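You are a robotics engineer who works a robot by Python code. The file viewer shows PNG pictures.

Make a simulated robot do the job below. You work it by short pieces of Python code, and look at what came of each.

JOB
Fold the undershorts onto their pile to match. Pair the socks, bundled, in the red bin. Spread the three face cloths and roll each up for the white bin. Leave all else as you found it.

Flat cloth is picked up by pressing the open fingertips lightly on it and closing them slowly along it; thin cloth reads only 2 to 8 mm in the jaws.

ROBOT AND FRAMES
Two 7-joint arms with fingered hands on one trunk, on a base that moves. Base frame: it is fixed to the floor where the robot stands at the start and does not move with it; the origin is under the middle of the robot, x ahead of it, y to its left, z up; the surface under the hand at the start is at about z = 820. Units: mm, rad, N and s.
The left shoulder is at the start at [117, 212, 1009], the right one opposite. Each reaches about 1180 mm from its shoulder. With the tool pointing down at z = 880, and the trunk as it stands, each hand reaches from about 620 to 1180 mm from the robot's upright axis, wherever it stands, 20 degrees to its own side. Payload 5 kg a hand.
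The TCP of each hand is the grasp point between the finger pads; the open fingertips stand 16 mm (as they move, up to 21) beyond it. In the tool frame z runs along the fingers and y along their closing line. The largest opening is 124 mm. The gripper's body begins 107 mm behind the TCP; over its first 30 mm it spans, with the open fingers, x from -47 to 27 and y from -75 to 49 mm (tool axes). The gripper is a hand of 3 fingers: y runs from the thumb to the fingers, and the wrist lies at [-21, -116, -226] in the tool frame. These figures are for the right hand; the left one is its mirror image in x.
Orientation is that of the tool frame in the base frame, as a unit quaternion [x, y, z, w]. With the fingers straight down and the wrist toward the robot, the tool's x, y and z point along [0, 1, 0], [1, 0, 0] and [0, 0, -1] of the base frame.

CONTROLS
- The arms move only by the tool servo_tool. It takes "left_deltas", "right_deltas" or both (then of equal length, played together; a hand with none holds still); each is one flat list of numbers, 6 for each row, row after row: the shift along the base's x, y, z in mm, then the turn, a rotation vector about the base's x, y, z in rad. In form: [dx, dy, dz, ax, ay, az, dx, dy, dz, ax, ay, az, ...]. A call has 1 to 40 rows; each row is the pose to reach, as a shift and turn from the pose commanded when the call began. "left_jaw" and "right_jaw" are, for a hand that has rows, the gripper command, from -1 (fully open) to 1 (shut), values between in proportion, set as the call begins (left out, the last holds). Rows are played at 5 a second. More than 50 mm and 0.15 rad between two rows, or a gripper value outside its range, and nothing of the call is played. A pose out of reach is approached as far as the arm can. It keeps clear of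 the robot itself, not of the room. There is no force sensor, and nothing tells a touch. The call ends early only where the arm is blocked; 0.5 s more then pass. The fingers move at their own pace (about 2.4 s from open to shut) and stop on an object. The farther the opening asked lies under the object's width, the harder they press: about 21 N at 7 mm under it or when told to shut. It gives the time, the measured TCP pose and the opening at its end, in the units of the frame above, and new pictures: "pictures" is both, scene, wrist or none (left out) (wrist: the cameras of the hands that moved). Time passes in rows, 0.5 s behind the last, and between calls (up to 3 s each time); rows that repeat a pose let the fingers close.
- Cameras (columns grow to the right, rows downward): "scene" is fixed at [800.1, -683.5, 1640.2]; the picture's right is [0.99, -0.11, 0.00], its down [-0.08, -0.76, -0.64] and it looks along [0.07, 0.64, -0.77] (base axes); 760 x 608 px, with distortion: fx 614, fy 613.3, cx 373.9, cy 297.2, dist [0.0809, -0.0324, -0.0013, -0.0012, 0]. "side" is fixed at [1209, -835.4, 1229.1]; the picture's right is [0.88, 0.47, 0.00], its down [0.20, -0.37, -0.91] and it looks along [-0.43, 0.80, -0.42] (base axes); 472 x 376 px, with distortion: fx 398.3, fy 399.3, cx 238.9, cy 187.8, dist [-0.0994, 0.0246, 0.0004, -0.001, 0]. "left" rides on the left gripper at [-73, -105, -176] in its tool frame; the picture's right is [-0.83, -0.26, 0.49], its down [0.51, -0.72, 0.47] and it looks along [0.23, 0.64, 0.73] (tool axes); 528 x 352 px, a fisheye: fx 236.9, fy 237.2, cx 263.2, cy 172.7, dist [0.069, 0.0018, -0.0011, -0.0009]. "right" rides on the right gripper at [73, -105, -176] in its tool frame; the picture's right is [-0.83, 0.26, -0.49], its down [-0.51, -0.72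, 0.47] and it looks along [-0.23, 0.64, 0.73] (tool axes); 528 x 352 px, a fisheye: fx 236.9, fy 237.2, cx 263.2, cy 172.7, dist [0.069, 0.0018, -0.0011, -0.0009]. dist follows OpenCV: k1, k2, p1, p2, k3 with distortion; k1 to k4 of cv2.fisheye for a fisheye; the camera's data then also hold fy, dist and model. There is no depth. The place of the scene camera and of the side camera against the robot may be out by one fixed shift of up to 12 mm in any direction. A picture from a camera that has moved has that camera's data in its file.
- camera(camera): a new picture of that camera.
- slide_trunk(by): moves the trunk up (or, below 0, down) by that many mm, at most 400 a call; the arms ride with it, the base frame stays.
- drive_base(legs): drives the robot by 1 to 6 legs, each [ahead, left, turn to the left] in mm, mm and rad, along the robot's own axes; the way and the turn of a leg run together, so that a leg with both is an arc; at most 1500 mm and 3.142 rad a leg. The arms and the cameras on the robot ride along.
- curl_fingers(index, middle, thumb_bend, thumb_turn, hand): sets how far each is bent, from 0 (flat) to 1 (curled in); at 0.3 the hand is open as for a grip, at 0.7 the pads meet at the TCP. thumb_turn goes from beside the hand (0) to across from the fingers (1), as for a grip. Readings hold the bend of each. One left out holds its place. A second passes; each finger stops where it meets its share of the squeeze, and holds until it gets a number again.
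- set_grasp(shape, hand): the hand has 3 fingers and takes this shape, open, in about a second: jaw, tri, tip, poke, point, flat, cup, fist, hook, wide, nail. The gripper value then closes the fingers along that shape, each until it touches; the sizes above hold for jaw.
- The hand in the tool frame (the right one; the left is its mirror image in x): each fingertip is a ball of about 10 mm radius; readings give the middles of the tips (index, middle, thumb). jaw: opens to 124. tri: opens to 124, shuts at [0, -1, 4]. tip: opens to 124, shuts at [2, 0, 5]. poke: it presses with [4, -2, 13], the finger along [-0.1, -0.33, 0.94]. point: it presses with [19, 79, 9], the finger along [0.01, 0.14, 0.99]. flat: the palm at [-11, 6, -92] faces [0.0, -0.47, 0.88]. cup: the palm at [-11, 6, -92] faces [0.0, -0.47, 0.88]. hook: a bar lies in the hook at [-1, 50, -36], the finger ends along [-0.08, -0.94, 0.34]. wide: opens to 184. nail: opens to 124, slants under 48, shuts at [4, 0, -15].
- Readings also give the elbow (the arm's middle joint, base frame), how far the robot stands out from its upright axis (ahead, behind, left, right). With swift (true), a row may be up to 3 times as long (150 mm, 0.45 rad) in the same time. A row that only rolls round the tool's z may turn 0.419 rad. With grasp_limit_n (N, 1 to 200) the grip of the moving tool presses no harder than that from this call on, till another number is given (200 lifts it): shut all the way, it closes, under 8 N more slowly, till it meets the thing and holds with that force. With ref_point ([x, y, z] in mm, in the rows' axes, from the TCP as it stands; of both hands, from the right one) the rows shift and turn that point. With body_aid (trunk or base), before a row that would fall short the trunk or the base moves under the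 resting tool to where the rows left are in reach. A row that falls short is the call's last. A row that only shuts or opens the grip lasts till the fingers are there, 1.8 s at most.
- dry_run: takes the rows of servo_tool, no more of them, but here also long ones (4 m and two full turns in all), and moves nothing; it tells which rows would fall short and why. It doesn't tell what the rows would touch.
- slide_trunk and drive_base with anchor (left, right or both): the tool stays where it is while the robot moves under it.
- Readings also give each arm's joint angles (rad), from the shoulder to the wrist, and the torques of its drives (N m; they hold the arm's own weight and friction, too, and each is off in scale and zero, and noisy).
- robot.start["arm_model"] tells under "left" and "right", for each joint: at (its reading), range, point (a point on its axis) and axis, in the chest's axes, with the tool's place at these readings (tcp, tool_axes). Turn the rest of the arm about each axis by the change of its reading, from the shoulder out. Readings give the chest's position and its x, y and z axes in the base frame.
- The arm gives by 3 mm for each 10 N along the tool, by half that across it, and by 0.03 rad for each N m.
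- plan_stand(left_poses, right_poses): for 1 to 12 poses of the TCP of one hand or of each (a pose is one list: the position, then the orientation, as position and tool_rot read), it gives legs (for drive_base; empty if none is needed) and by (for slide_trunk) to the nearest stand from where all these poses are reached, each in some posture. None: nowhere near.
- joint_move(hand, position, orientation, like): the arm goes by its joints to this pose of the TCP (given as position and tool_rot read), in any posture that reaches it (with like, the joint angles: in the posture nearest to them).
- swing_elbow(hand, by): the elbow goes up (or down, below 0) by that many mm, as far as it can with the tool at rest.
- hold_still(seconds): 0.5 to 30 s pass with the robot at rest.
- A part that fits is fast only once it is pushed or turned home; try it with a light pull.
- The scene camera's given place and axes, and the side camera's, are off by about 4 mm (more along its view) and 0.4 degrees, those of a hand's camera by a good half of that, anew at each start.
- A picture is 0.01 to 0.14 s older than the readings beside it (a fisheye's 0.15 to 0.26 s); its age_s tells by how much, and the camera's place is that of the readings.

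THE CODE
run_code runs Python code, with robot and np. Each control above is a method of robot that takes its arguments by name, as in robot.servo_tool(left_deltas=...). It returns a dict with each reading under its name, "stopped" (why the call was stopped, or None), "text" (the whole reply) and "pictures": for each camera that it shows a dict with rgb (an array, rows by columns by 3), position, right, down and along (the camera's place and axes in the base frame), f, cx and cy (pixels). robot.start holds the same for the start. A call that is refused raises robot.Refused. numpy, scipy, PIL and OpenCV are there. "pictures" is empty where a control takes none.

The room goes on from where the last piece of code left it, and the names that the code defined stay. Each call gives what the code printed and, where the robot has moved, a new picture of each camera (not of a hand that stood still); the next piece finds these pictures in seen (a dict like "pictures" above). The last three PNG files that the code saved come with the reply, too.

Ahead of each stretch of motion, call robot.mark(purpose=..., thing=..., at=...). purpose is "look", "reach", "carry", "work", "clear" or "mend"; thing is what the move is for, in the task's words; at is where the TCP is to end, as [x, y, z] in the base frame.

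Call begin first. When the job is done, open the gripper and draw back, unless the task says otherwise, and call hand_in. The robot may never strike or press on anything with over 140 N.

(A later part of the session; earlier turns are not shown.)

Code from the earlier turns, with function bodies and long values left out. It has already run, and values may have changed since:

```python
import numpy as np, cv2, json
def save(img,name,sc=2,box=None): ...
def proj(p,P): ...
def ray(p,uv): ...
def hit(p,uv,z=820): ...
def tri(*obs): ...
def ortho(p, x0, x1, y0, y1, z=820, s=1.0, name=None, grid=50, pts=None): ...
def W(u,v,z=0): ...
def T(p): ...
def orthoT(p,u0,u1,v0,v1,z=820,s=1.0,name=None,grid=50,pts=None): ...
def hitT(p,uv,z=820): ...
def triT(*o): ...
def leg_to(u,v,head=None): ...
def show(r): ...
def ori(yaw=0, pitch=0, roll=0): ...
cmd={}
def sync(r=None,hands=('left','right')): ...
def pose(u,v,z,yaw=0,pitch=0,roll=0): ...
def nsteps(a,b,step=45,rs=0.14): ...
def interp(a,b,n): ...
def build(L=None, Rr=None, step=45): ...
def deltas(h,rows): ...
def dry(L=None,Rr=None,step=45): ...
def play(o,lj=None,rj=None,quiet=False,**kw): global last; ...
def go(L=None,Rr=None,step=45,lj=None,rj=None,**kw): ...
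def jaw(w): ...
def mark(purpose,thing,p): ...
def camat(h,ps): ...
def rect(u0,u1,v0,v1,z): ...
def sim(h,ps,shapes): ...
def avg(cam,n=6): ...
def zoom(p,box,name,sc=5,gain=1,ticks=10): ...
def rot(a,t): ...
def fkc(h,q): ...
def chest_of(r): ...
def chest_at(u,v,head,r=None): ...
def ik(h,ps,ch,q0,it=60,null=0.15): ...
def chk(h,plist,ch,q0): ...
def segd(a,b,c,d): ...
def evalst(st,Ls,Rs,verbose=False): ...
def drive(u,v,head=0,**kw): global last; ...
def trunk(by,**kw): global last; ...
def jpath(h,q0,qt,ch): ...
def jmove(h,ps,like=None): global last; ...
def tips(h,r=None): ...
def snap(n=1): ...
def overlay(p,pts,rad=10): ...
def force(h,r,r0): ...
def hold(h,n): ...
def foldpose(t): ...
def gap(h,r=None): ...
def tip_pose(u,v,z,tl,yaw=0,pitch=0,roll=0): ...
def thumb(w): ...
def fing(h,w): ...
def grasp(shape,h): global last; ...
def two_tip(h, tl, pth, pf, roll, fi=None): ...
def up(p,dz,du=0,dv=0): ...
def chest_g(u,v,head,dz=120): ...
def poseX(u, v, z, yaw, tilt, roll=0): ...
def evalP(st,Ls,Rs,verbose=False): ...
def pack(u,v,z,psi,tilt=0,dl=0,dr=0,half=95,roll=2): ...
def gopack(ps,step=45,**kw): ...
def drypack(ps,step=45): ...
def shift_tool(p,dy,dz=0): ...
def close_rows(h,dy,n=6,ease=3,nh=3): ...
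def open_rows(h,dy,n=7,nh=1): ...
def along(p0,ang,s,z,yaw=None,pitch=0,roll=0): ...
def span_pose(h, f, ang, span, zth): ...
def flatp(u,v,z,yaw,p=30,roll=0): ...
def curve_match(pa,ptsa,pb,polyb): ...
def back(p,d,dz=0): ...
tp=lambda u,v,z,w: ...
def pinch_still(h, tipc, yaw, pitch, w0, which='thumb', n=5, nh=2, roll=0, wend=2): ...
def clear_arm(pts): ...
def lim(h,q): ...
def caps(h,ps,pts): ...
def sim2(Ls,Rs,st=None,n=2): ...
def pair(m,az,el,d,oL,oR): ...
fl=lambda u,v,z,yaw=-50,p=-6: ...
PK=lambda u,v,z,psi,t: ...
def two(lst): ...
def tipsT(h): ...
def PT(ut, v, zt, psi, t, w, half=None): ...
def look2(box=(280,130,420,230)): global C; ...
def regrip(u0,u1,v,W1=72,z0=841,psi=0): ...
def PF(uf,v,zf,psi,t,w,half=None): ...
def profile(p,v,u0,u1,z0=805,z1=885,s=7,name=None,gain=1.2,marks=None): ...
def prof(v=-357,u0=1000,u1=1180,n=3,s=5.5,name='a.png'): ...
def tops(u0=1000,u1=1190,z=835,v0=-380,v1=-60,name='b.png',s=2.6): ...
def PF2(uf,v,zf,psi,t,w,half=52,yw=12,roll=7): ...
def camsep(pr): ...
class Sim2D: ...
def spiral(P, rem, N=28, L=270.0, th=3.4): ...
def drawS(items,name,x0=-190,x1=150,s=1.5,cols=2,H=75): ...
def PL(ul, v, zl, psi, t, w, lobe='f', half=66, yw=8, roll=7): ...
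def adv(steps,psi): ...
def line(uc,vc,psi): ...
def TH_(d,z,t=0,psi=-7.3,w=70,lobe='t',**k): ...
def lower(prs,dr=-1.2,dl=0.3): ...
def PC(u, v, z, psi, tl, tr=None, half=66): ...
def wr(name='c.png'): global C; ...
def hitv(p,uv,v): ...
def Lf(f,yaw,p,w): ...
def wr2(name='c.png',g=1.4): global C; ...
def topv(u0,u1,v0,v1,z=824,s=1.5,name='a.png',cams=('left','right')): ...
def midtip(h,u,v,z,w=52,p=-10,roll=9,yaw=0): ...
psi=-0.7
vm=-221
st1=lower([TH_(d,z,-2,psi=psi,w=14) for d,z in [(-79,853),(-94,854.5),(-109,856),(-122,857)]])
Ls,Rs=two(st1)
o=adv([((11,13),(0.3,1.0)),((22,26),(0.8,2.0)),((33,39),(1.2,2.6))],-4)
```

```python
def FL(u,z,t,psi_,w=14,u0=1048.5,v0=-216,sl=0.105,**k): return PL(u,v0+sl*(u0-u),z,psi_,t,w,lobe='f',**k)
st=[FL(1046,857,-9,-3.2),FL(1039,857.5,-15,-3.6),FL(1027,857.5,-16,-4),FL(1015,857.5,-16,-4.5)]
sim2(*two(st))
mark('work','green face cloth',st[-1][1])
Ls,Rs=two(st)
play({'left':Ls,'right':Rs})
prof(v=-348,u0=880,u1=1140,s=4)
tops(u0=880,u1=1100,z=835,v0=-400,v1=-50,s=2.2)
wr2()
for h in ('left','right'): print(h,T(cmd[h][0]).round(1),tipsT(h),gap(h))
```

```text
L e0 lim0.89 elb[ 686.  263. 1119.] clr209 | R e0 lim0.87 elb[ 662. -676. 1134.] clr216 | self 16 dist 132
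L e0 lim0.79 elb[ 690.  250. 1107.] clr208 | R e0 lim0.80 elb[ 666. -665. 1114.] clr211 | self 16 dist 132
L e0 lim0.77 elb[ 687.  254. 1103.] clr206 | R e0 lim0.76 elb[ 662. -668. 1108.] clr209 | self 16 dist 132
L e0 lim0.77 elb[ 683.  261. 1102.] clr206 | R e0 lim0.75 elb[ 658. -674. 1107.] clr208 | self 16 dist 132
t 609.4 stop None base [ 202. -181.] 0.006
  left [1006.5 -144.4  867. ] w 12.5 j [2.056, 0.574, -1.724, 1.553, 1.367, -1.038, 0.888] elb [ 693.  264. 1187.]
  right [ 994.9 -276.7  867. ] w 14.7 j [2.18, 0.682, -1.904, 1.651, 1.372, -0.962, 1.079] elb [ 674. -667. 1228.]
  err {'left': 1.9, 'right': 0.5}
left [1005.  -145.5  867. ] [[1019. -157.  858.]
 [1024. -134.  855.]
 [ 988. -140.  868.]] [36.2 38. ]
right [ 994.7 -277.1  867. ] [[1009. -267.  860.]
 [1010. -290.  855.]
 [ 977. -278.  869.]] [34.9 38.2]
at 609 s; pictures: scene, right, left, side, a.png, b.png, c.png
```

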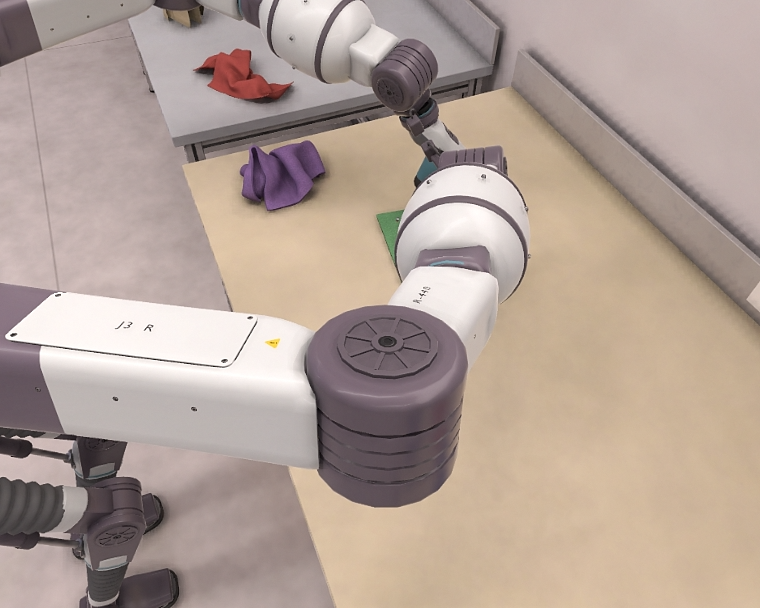

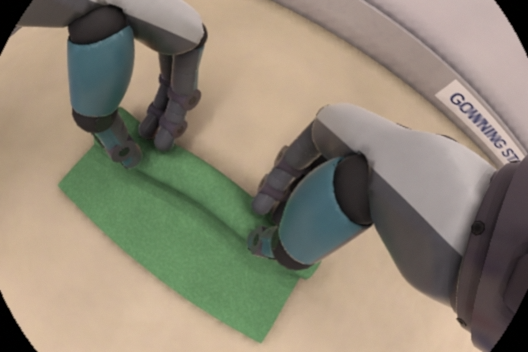

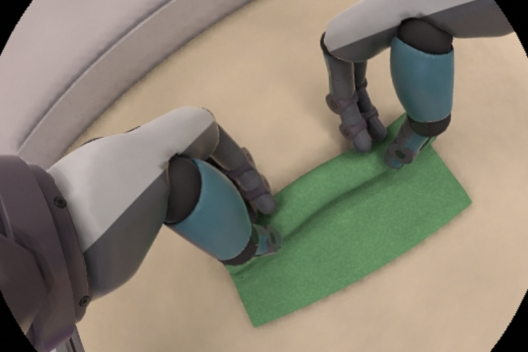

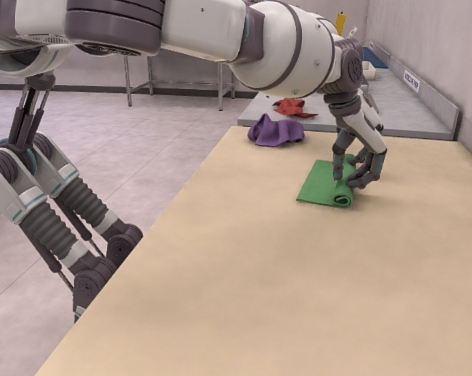

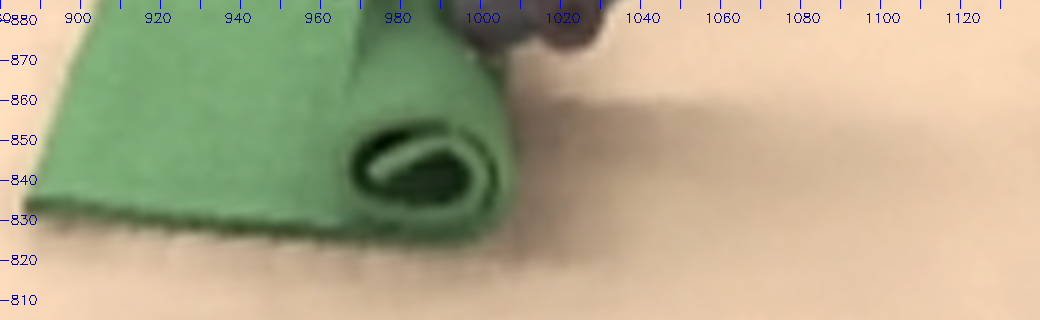

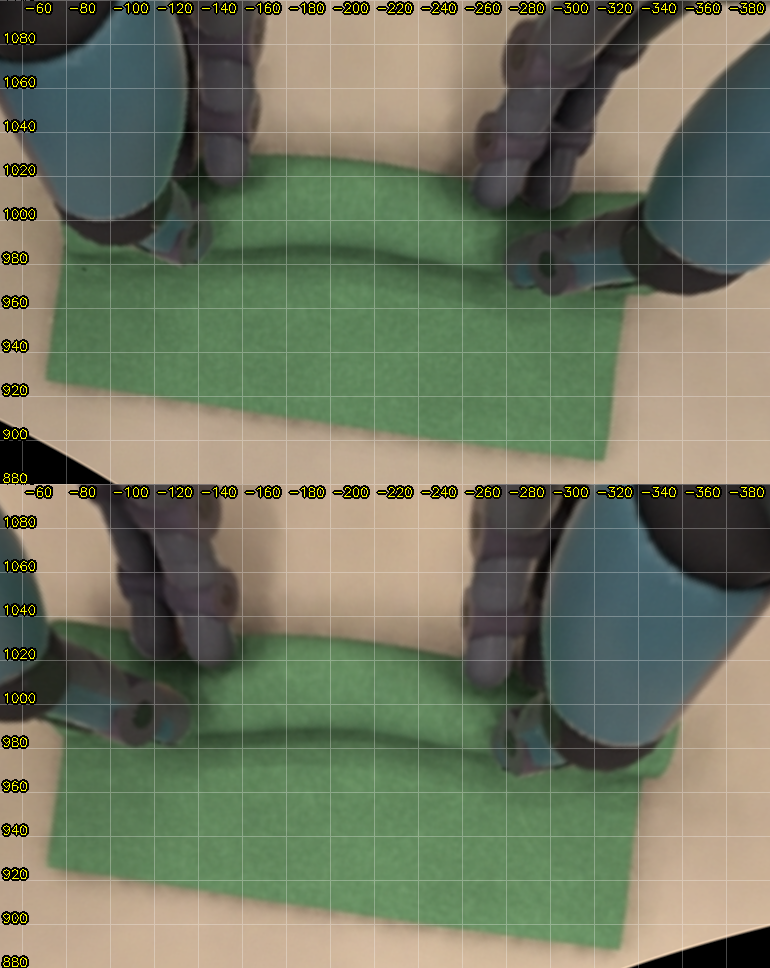

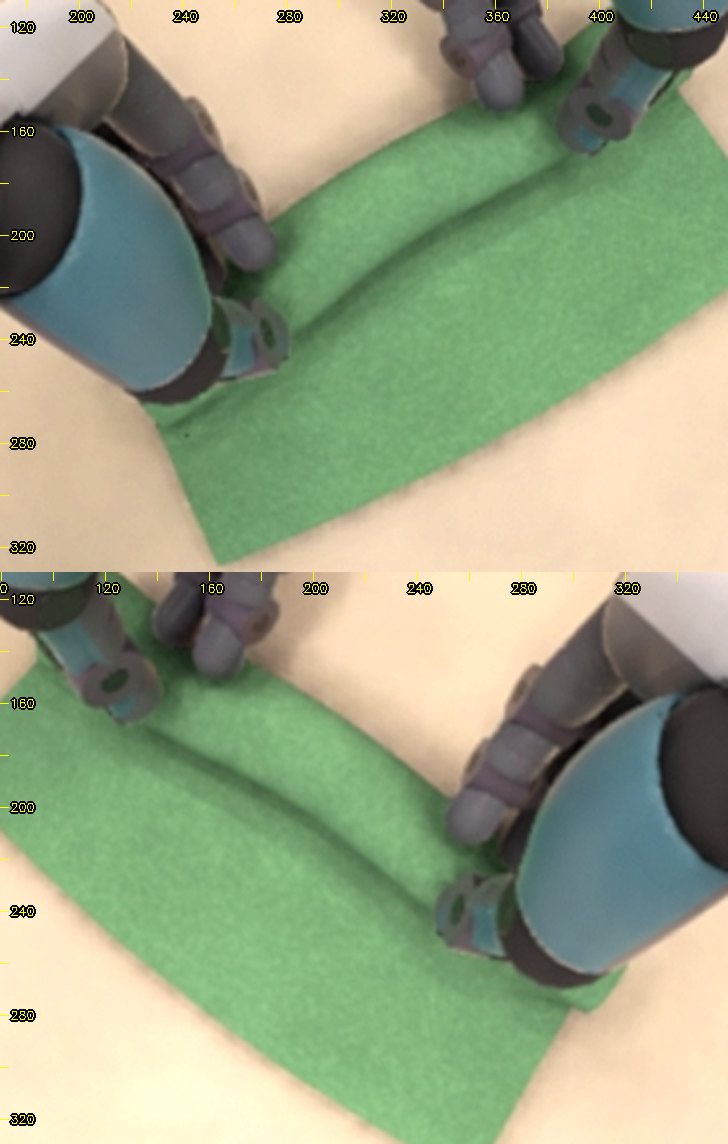

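```python
st=[FL(1011,860.5,-16,-4.8),FL(1003,862.5,-16,-5),FL(994,863,-16,-5.3)]
mark('work','green face cloth',st[-1][1])
Ls,Rs=two(st)
play({'left':Ls,'right':Rs})
prof(v=-342,u0=860,u1=1120,s=4)
tops(u0=870,u1=1080,z=835,v0=-400,v1=-50,s=2.2)
for h in ('left','right'): print(h,T(cmd[h][0]).round(1),tipsT(h),gap(h))
```

```text
t 610.5 stop None base [ 202. -181.] 0.006
  left [ 986.1 -141.4  872.8] w 12.5 j [2.063, 0.606, -1.721, 1.621, 1.351, -1.047, 0.909] elb [ 685.  276. 1187.]
  right [ 973.2 -275.1  872.9] w 14.7 j [2.208, 0.705, -1.923, 1.726, 1.347, -0.97, 1.143] elb [ 670. -675. 1238.]
  err {'left': 2.1, 'right': 0.8}
left [ 985.  -143.2  872.5] [[ 998. -154.  864.]
 [1003. -131.  861.]
 [ 968. -137.  874.]] [36.2 38. ]
right [ 972.8 -274.6  872.5] [[ 988. -266.  866.]
 [ 989. -289.  861.]
 [ 955. -276.  875.]] [34.9 38.2]
at 611 s; pictures: scene, right, left, side, a.png, b.png
```

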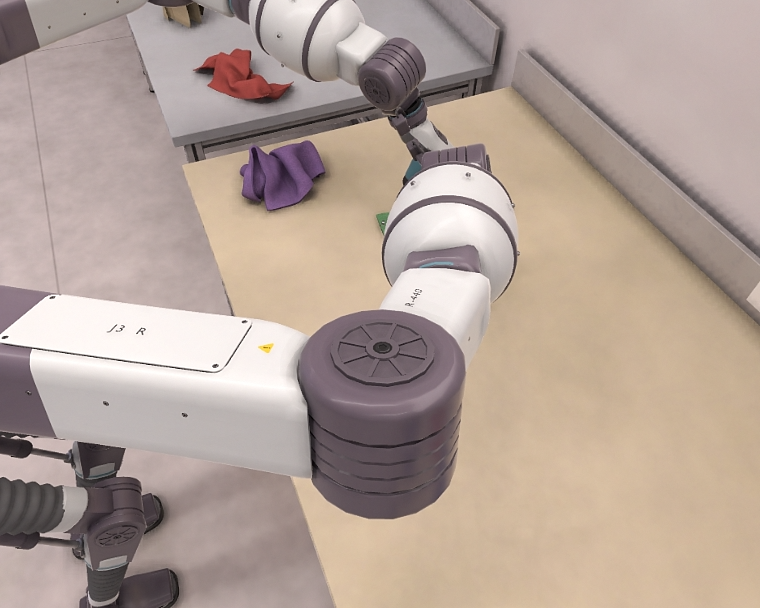

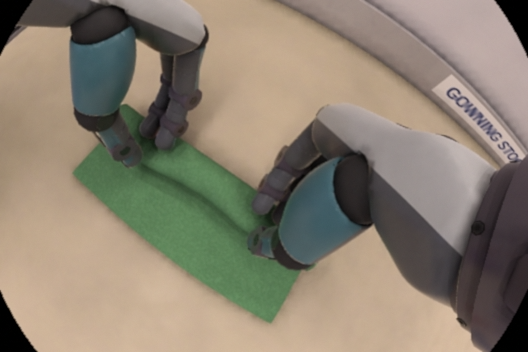

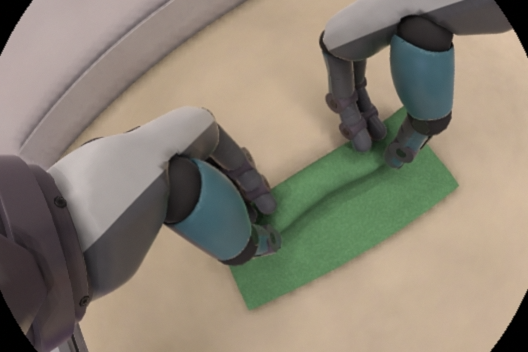

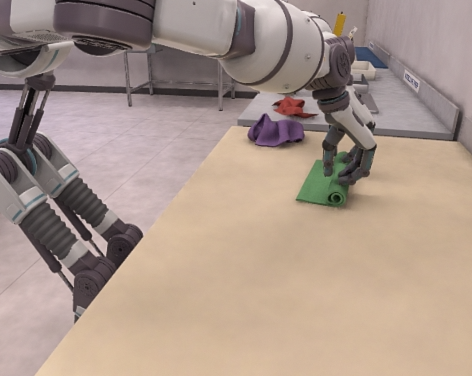

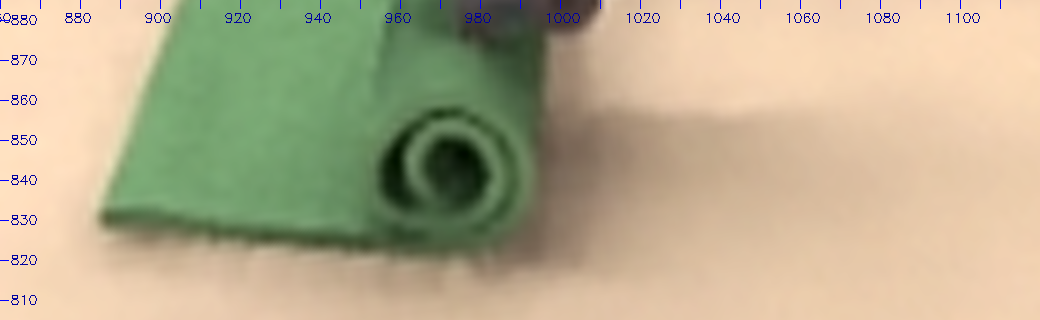

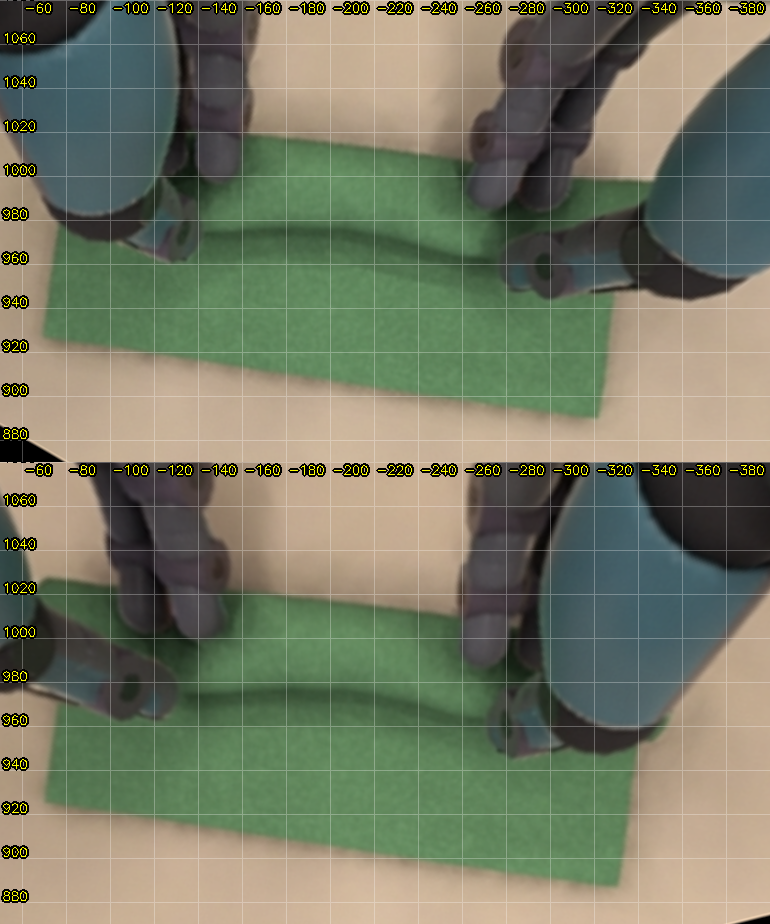

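```python
st=[FL(984,863,-16,-5.8),FL(974,863,-16,-6.3)]
mark('work','green face cloth',st[-1][1])
Ls,Rs=two(st)
play({'left':Ls,'right':Rs})
prof(v=-342,u0=860,u1=1120,s=4)
tops(u0=870,u1=1080,z=842,v0=-400,v1=-50,s=2.2)
for h in ('left','right'): print(h,T(cmd[h][0]).round(1),tipsT(h),gap(h))
```

```text
t 611.4 stop None base [ 202. -181.] 0.006
  left [ 967.2 -138.2  873.1] w 12.5 j [2.072, 0.63, -1.735, 1.677, 1.34, -1.044, 0.932] elb [ 680.  286. 1194.]
  right [ 951.5 -271.9  871.6] w 14.7 j [2.21, 0.726, -1.925, 1.791, 1.307, -0.988, 1.22] elb [ 662. -683. 1238.]
  err {'left': 3.0, 'right': 1.0}
left [ 966.1 -140.9  872.5] [[ 979. -151.  864.]
 [ 985. -128.  861.]
 [ 949. -134.  874.]] [36.2 38. ]
right [ 951.6 -272.1  872.5] [[ 966. -263.  865.]
 [ 967. -286.  859.]
 [ 934. -273.  873.]] [34.9 38.2]
at 611 s; pictures: scene, right, left, side, a.png, b.png
```

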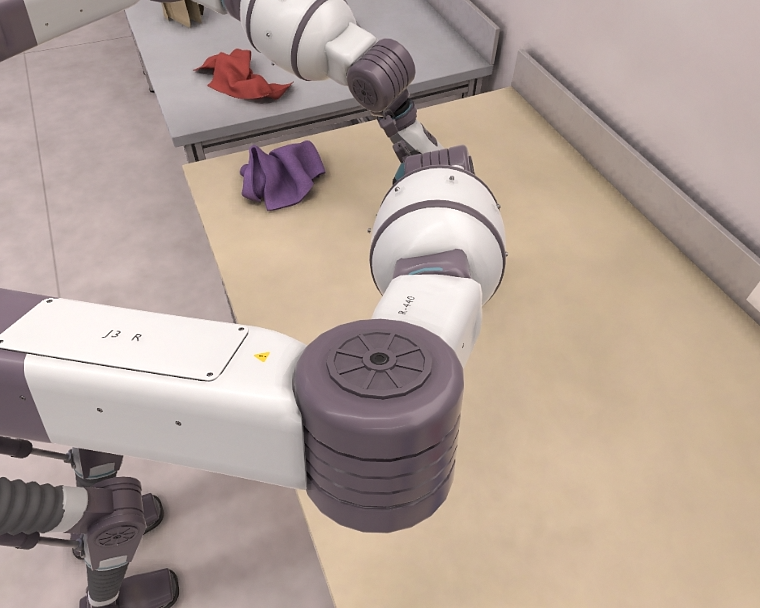

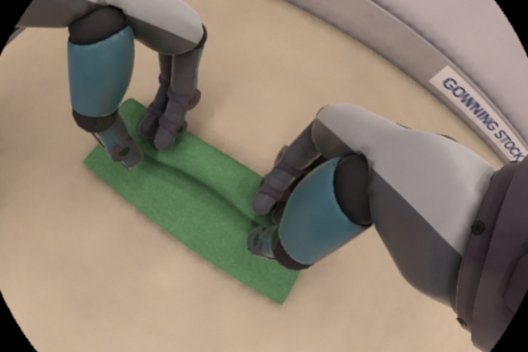

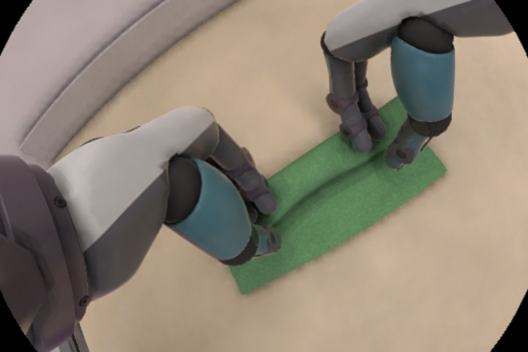

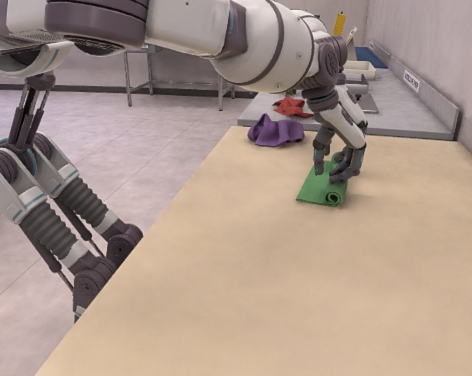

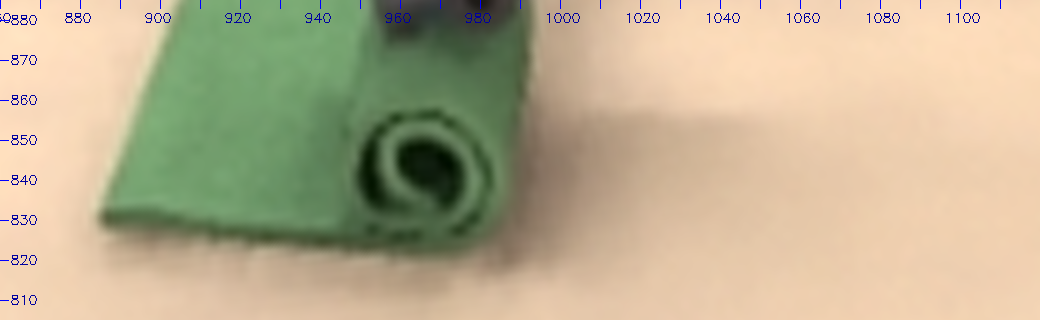

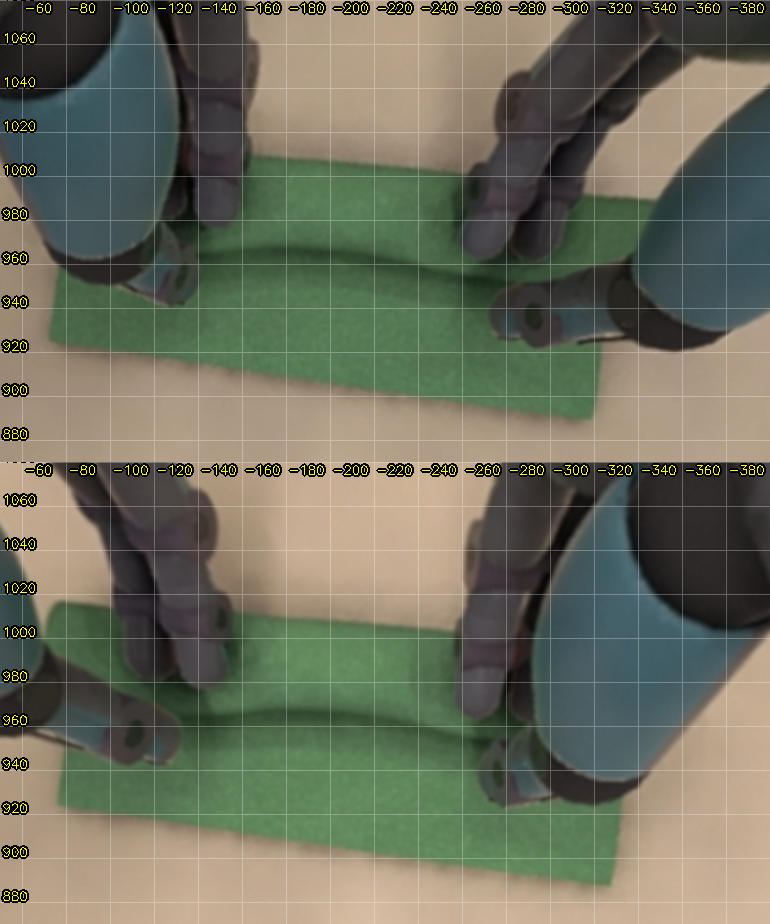

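```python
psi=-6.3; ln=line(1003,-209,psi)
ho=[TH_(d,z,t,psi=psi,w=14) for d,z,t in [(-55,886,-15),(-25,885,-11),(5,876,-8),(17,858,-6),(14,844,-6),(9,841,-6)]]
Lh,Rh=two(ho)
n=len(ho)
Ls=Lh+[Lh[-1]]*n; Rs=[cmd['right']]*n+Rh
mark('work','green face cloth',Rh[-1])
play({'left':Ls,'right':Rs})
prof(v=-342,u0=860,u1=1120,s=4)
tops(u0=870,u1=1080,z=842,v0=-400,v1=-50,s=2.2)
for h in ('left','right'): print(h,T(cmd[h][0]).round(1),tipsT(h),gap(h))
```

```text
t 614.2 stop None base [ 202. -181.] 0.006
  left [1038.6 -144.5  844.3] w 12.4 j [2.019, 0.579, -1.744, 1.555, 1.171, -0.892, 0.934] elb [ 689.  267. 1170.]
  right [1023.1 -277.3  841.7] w 14.7 j [2.159, 0.675, -1.948, 1.679, 1.094, -0.873, 1.271] elb [ 677. -664. 1217.]
  err {'left': 2.4, 'right': 1.4}
left [1037.8 -146.4  843. ] [[1052. -158.  838.]
 [1058. -135.  836.]
 [1021. -140.  842.]] [36.2 38. ]
right [1023.3 -277.6  843. ] [[1039. -269.  837.]
 [1040. -291.  832.]
 [1005. -278.  840.]] [34.9 38.2]
at 614 s; pictures: scene, right, left, side, a.png, b.png
```

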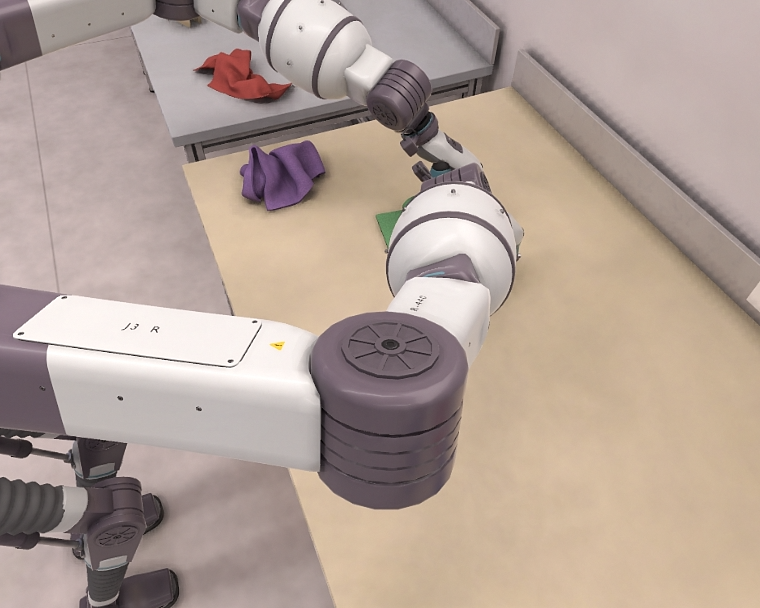

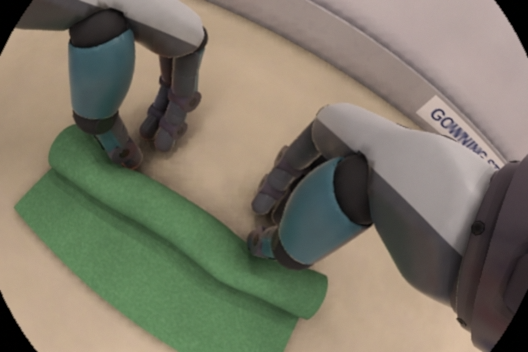

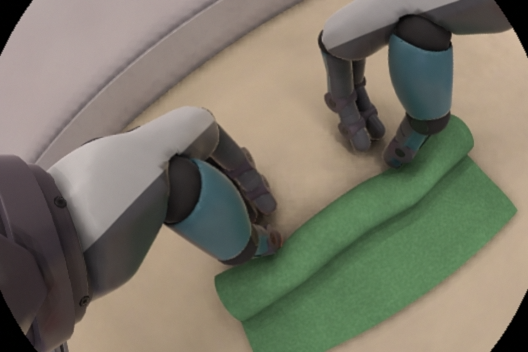

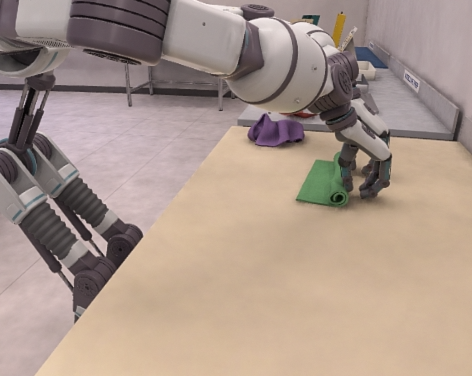

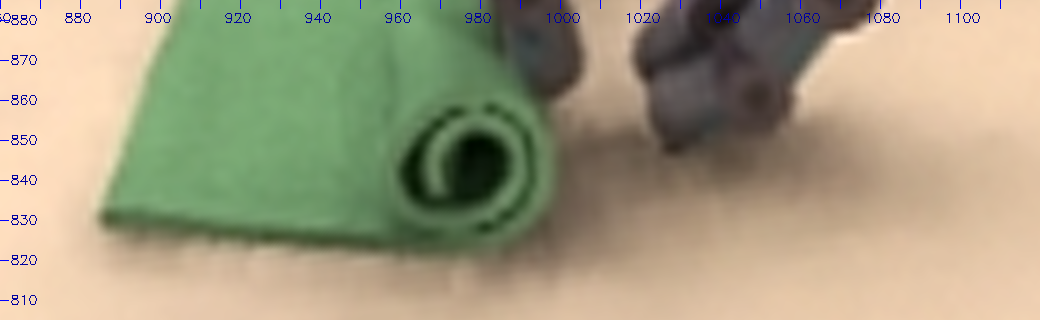

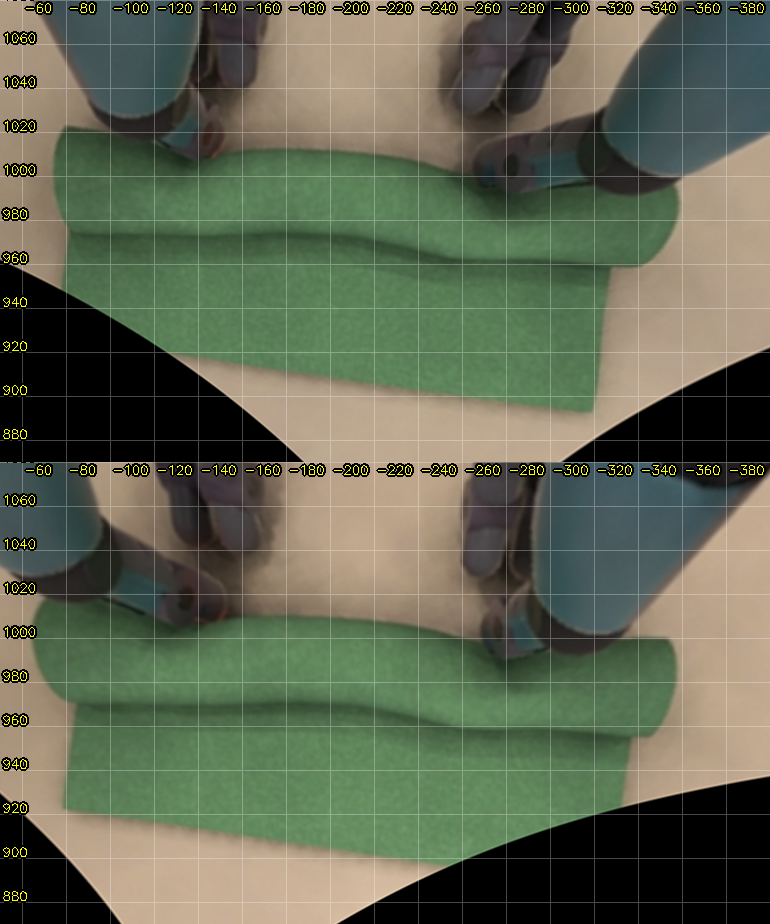

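```python
st=[TH_(d,z,t,psi=p,w=14) for d,z,t,p in [(3,844.5,-7,-6.4),(-7,849.5,-9,-6.7),(-21,855,-12,-7.1),(-37,859,-15,-7.5),(-53,861,-17,-8),(-66,861.5,-18,-8.3)]]
mark('work','green face cloth',st[-1][1])
Ls,Rs=two(st)
play({'left':Ls,'right':Rs})
prof(v=-342,u0=840,u1=1100,s=4)
tops(u0=850,u1=1050,z=842,v0=-400,v1=-50,s=2.2)
for h in ('left','right'): print(h,T(cmd[h][0]).round(1),tipsT(h),gap(h))
```

```text
t 616.0 stop None base [ 202. -181.] 0.006
  left [ 965.8 -137.6  859.8] w 12.4 j [2.058, 0.62, -1.738, 1.641, 1.395, -1.042, 0.853] elb [ 680.  283. 1184.]
  right [ 945.9 -269.1  858.4] w 14.7 j [2.197, 0.716, -1.936, 1.785, 1.312, -0.993, 1.258] elb [ 666. -676. 1234.]
  err {'left': 1.6, 'right': 1.4}
left [ 965.4 -139.2  859.6] [[ 977. -151.  851.]
 [ 983. -128.  847.]
 [ 948. -132.  862.]] [36.2 38. ]
right [ 946.4 -269.8  859.6] [[ 961. -261.  851.]
 [ 960. -283.  846.]
 [ 928. -269.  861.]] [34.9 38.2]
at 616 s; pictures: scene, right, left, side, a.png, b.png
```

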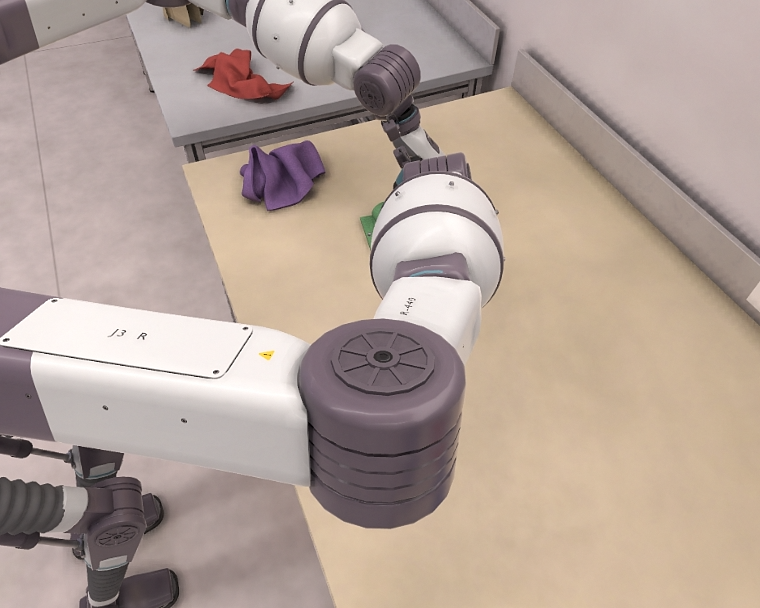

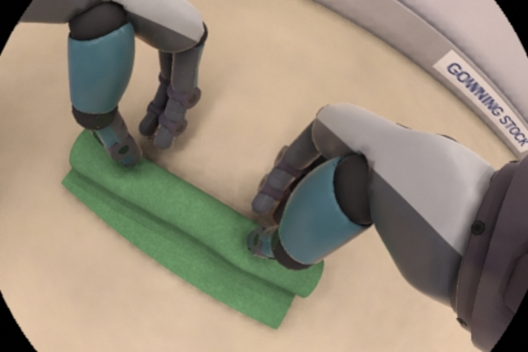

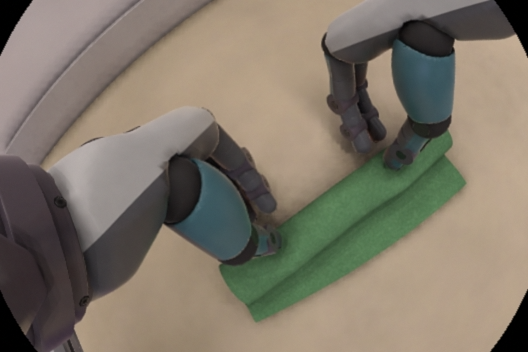

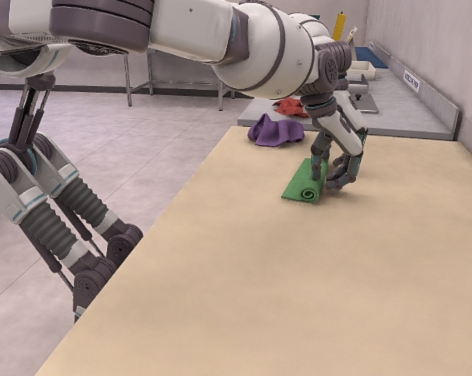

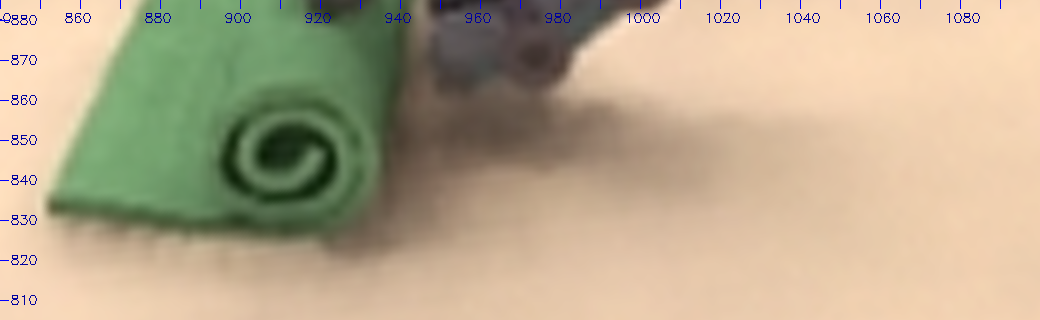

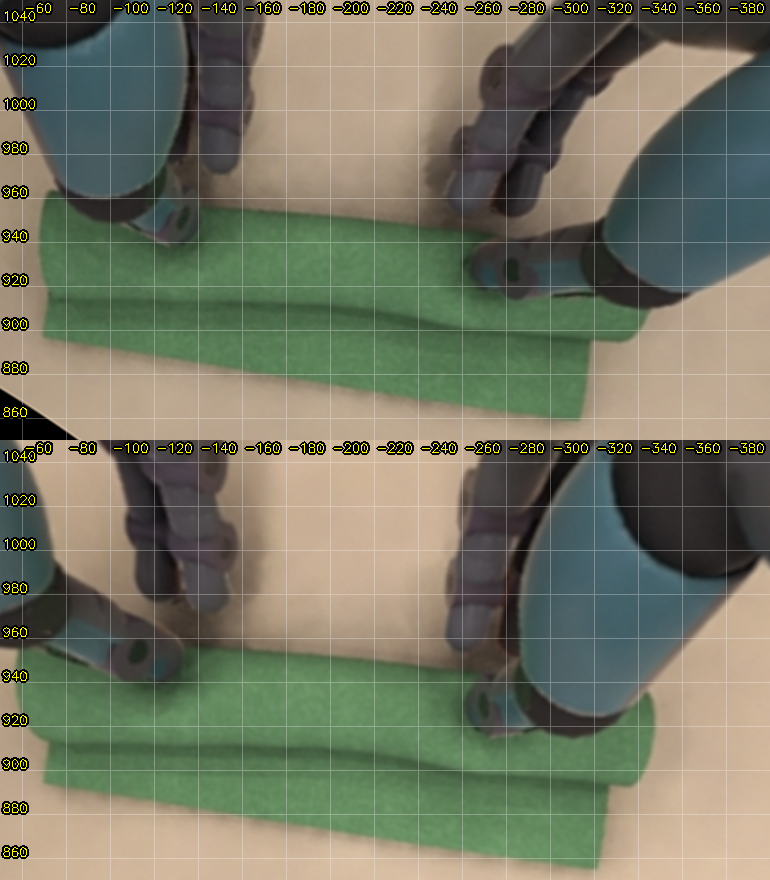

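```python
def TT(uL,uR,z,t,w,vc):
    ps=-np.degrees(np.arcsin((uL-uR)/137.))
    return PL((uL+uR)/2,vc,z,ps,t,w,lobe='t')
print([ (T(p[0]+p[1].apply(thumb(14)))).round(1) for p in (cmd['left'],cmd['right'])])
st=[TT(936,918,863.5,-21,23,-199.5),TT(922,906,864,-23,32,-198),TT(908,895,863,-24,35,-196.5),TT(895,884,860.5,-24,35,-195)]
for s_ in st: print([(T(p[0]+p[1].apply(thumb(35)))).round(1) for p in s_],[(T(p[0]+p[1].apply([0,28,5]))).round(1) for p in s_])
sim2(*two(st))
```

```text
[array([ 947.2, -134.4,  861.5]), array([ 927.6, -269.1,  861.5])]
[array([ 930.6, -129.8,  865.6]), array([ 912.4, -267.7,  865.6])] [array([ 981.5, -144.7,  844.5]), array([ 965.3, -266.6,  844.5])]
[array([ 920.8, -128.8,  864.6]), array([ 904.5, -266.9,  864.6])] [array([ 971. , -142.8,  841.6]), array([ 956.7, -264.9,  841.6])]
[array([ 908.1, -127.3,  863. ]), array([ 894.9, -265.7,  863. ])] [array([ 958.3, -140.1,  839.1]), array([ 946.6, -262.6,  839.1])]
[array([ 895.1, -125.7,  860.5]), array([ 883.9, -264.3,  860.5])] [array([ 945.4, -137.8,  836.6]), array([ 935.5, -260.4,  836.6])]
L e0 lim0.79 elb[ 677.  282. 1129.] clr217 | R e0 lim0.75 elb[ 654. -688. 1143.] clr222 | self 16 dist 132
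L e0 lim0.74 elb[ 674.  282. 1115.] clr209 | R e0 lim0.73 elb[ 651. -686. 1123.] clr213 | self 16 dist 132
L e0 lim0.72 elb[ 670.  288. 1112.] clr206 | R e0 lim0.71 elb[ 649. -687. 1116.] clr209 | self 16 dist 132
L e0 lim0.72 elb[ 664.  296. 1110.] clr204 | R e0 lim0.71 elb[ 646. -690. 1114.] clr206 | self 16 dist 132
at 616 s; pictures: none, as the robot has not moved
```

```python
st=[TT(936,918,863.5,-20,23,-199.5),TT(922,906,864,-21.5,32,-198),TT(908,895,863,-22,35,-196.5),TT(896,884,860.5,-21,35,-195)]
mark('work','green face cloth',st[-1][1])
Ls,Rs=two(st)
play({'left':Ls,'right':Rs},jaw(35),jaw(35))
prof(v=-332,u0=820,u1=1080,s=4)
tops(u0=830,u1=1020,z=842,v0=-390,v1=-40,s=2.2)
for h in ('left','right'): print(h,T(cmd[h][0]).round(1),tipsT(h),gap(h))
```

```text
t 617.2 stop None base [ 202. -181.] 0.006
  left [ 923.7 -131.   853.2] w 31.5 j [2.068, 0.663, -1.756, 1.742, 1.388, -1.08, 0.969] elb [ 673.  302. 1186.]
  right [ 912.2 -263.3  851.6] w 35.5 j [2.204, 0.728, -1.943, 1.836, 1.361, -1.005, 1.222] elb [ 660. -681. 1230.]
  err {'left': 1.1, 'right': 2.3}
left [ 924.  -131.7  853.9] [[ 945. -147.  840.]
 [ 949. -123.  837.]
 [ 897. -125.  860.]] [56.2 56.7]
right [ 912.4 -263.2  853.9] [[ 936. -254.  838.]
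 [ 936. -277.  835.]
 [ 885. -264.  859.]] [55.7 58. ]
at 617 s; pictures: scene, right, left, side, a.png, b.png
```

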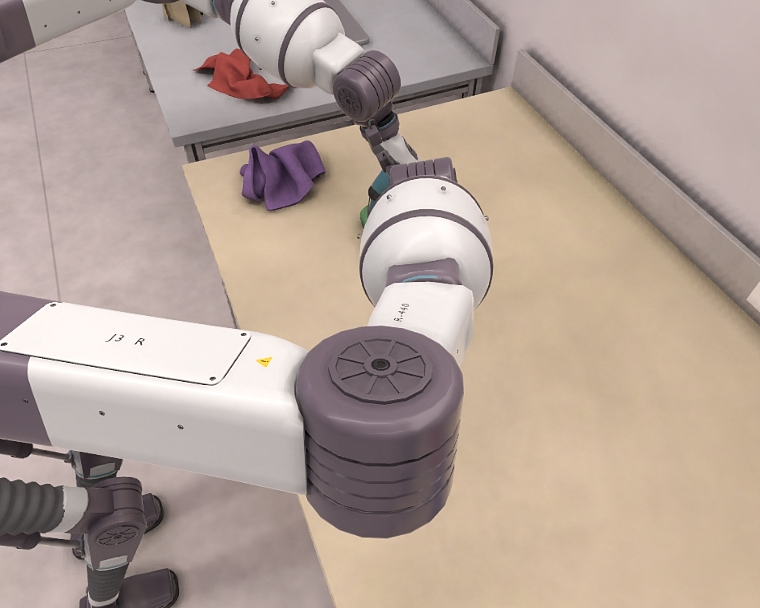

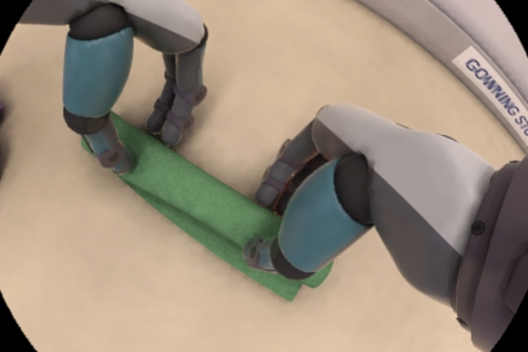

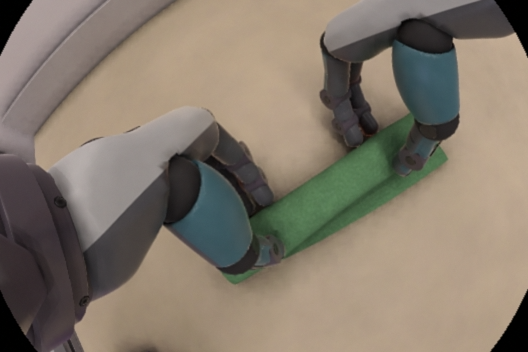

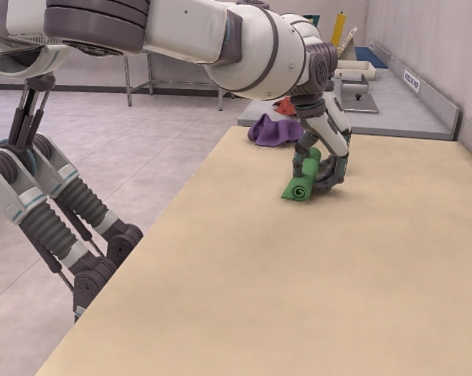

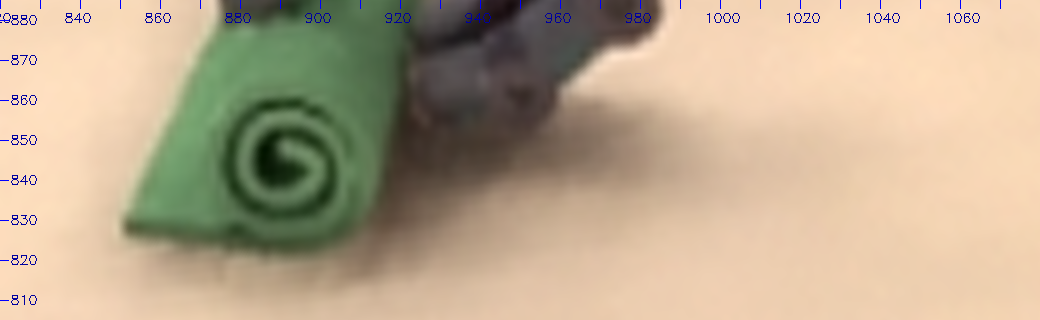

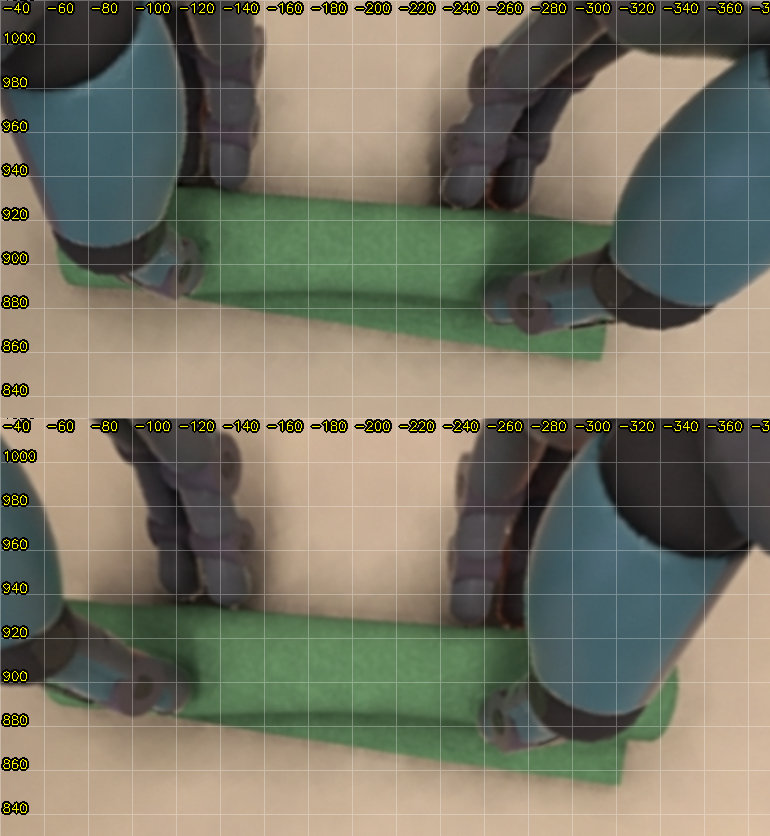

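```python
st=[TT(887,876.5,855.5,-17,35,-194),TT(881,871.5,849,-11,35,-193.5)]
mark('reach','green face cloth',st[-1][1])
Ls,Rs=two(st)
play({'left':Ls,'right':Rs},quiet=True)
play({'left':[cmd['left']]*3,'right':[cmd['right']]*3},1,1,grasp_limit_n=8)
prof(v=-332,u0=820,u1=1080,s=4)
tops(u0=830,u1=1020,z=842,v0=-390,v1=-40,s=2.2)
for h in ('left','right'): print(h,T(cmd[h][0]).round(1),tipsT(h),gap(h))
```

```text
t 620.3 stop None base [ 202. -181.] 0.006
  left [ 911.9 -129.4  847. ] w 24.6 j [2.049, 0.724, -1.775, 1.895, 1.114, -1.018, 1.161] elb [ 651.  324. 1179.]
  right [ 901.  -261.3  847.2] w 12.3 j [2.196, 0.766, -1.969, 1.965, 1.082, -0.969, 1.395] elb [ 648. -701. 1226.]
  err {'left': 2.2, 'right': 0.4}
left [ 909.8 -129.7  847.4] [[ 925. -142.  842.]
 [ 932. -119.  838.]
 [ 894. -126.  848.]] [35.7 40.4]
right [ 900.6 -261.4  847.4] [[ 918. -252.  841.]
 [ 914. -275.  837.]
 [ 881. -262.  847.]] [38.8 37.5]
at 621 s; pictures: scene, right, left, side, a.png, b.png
```

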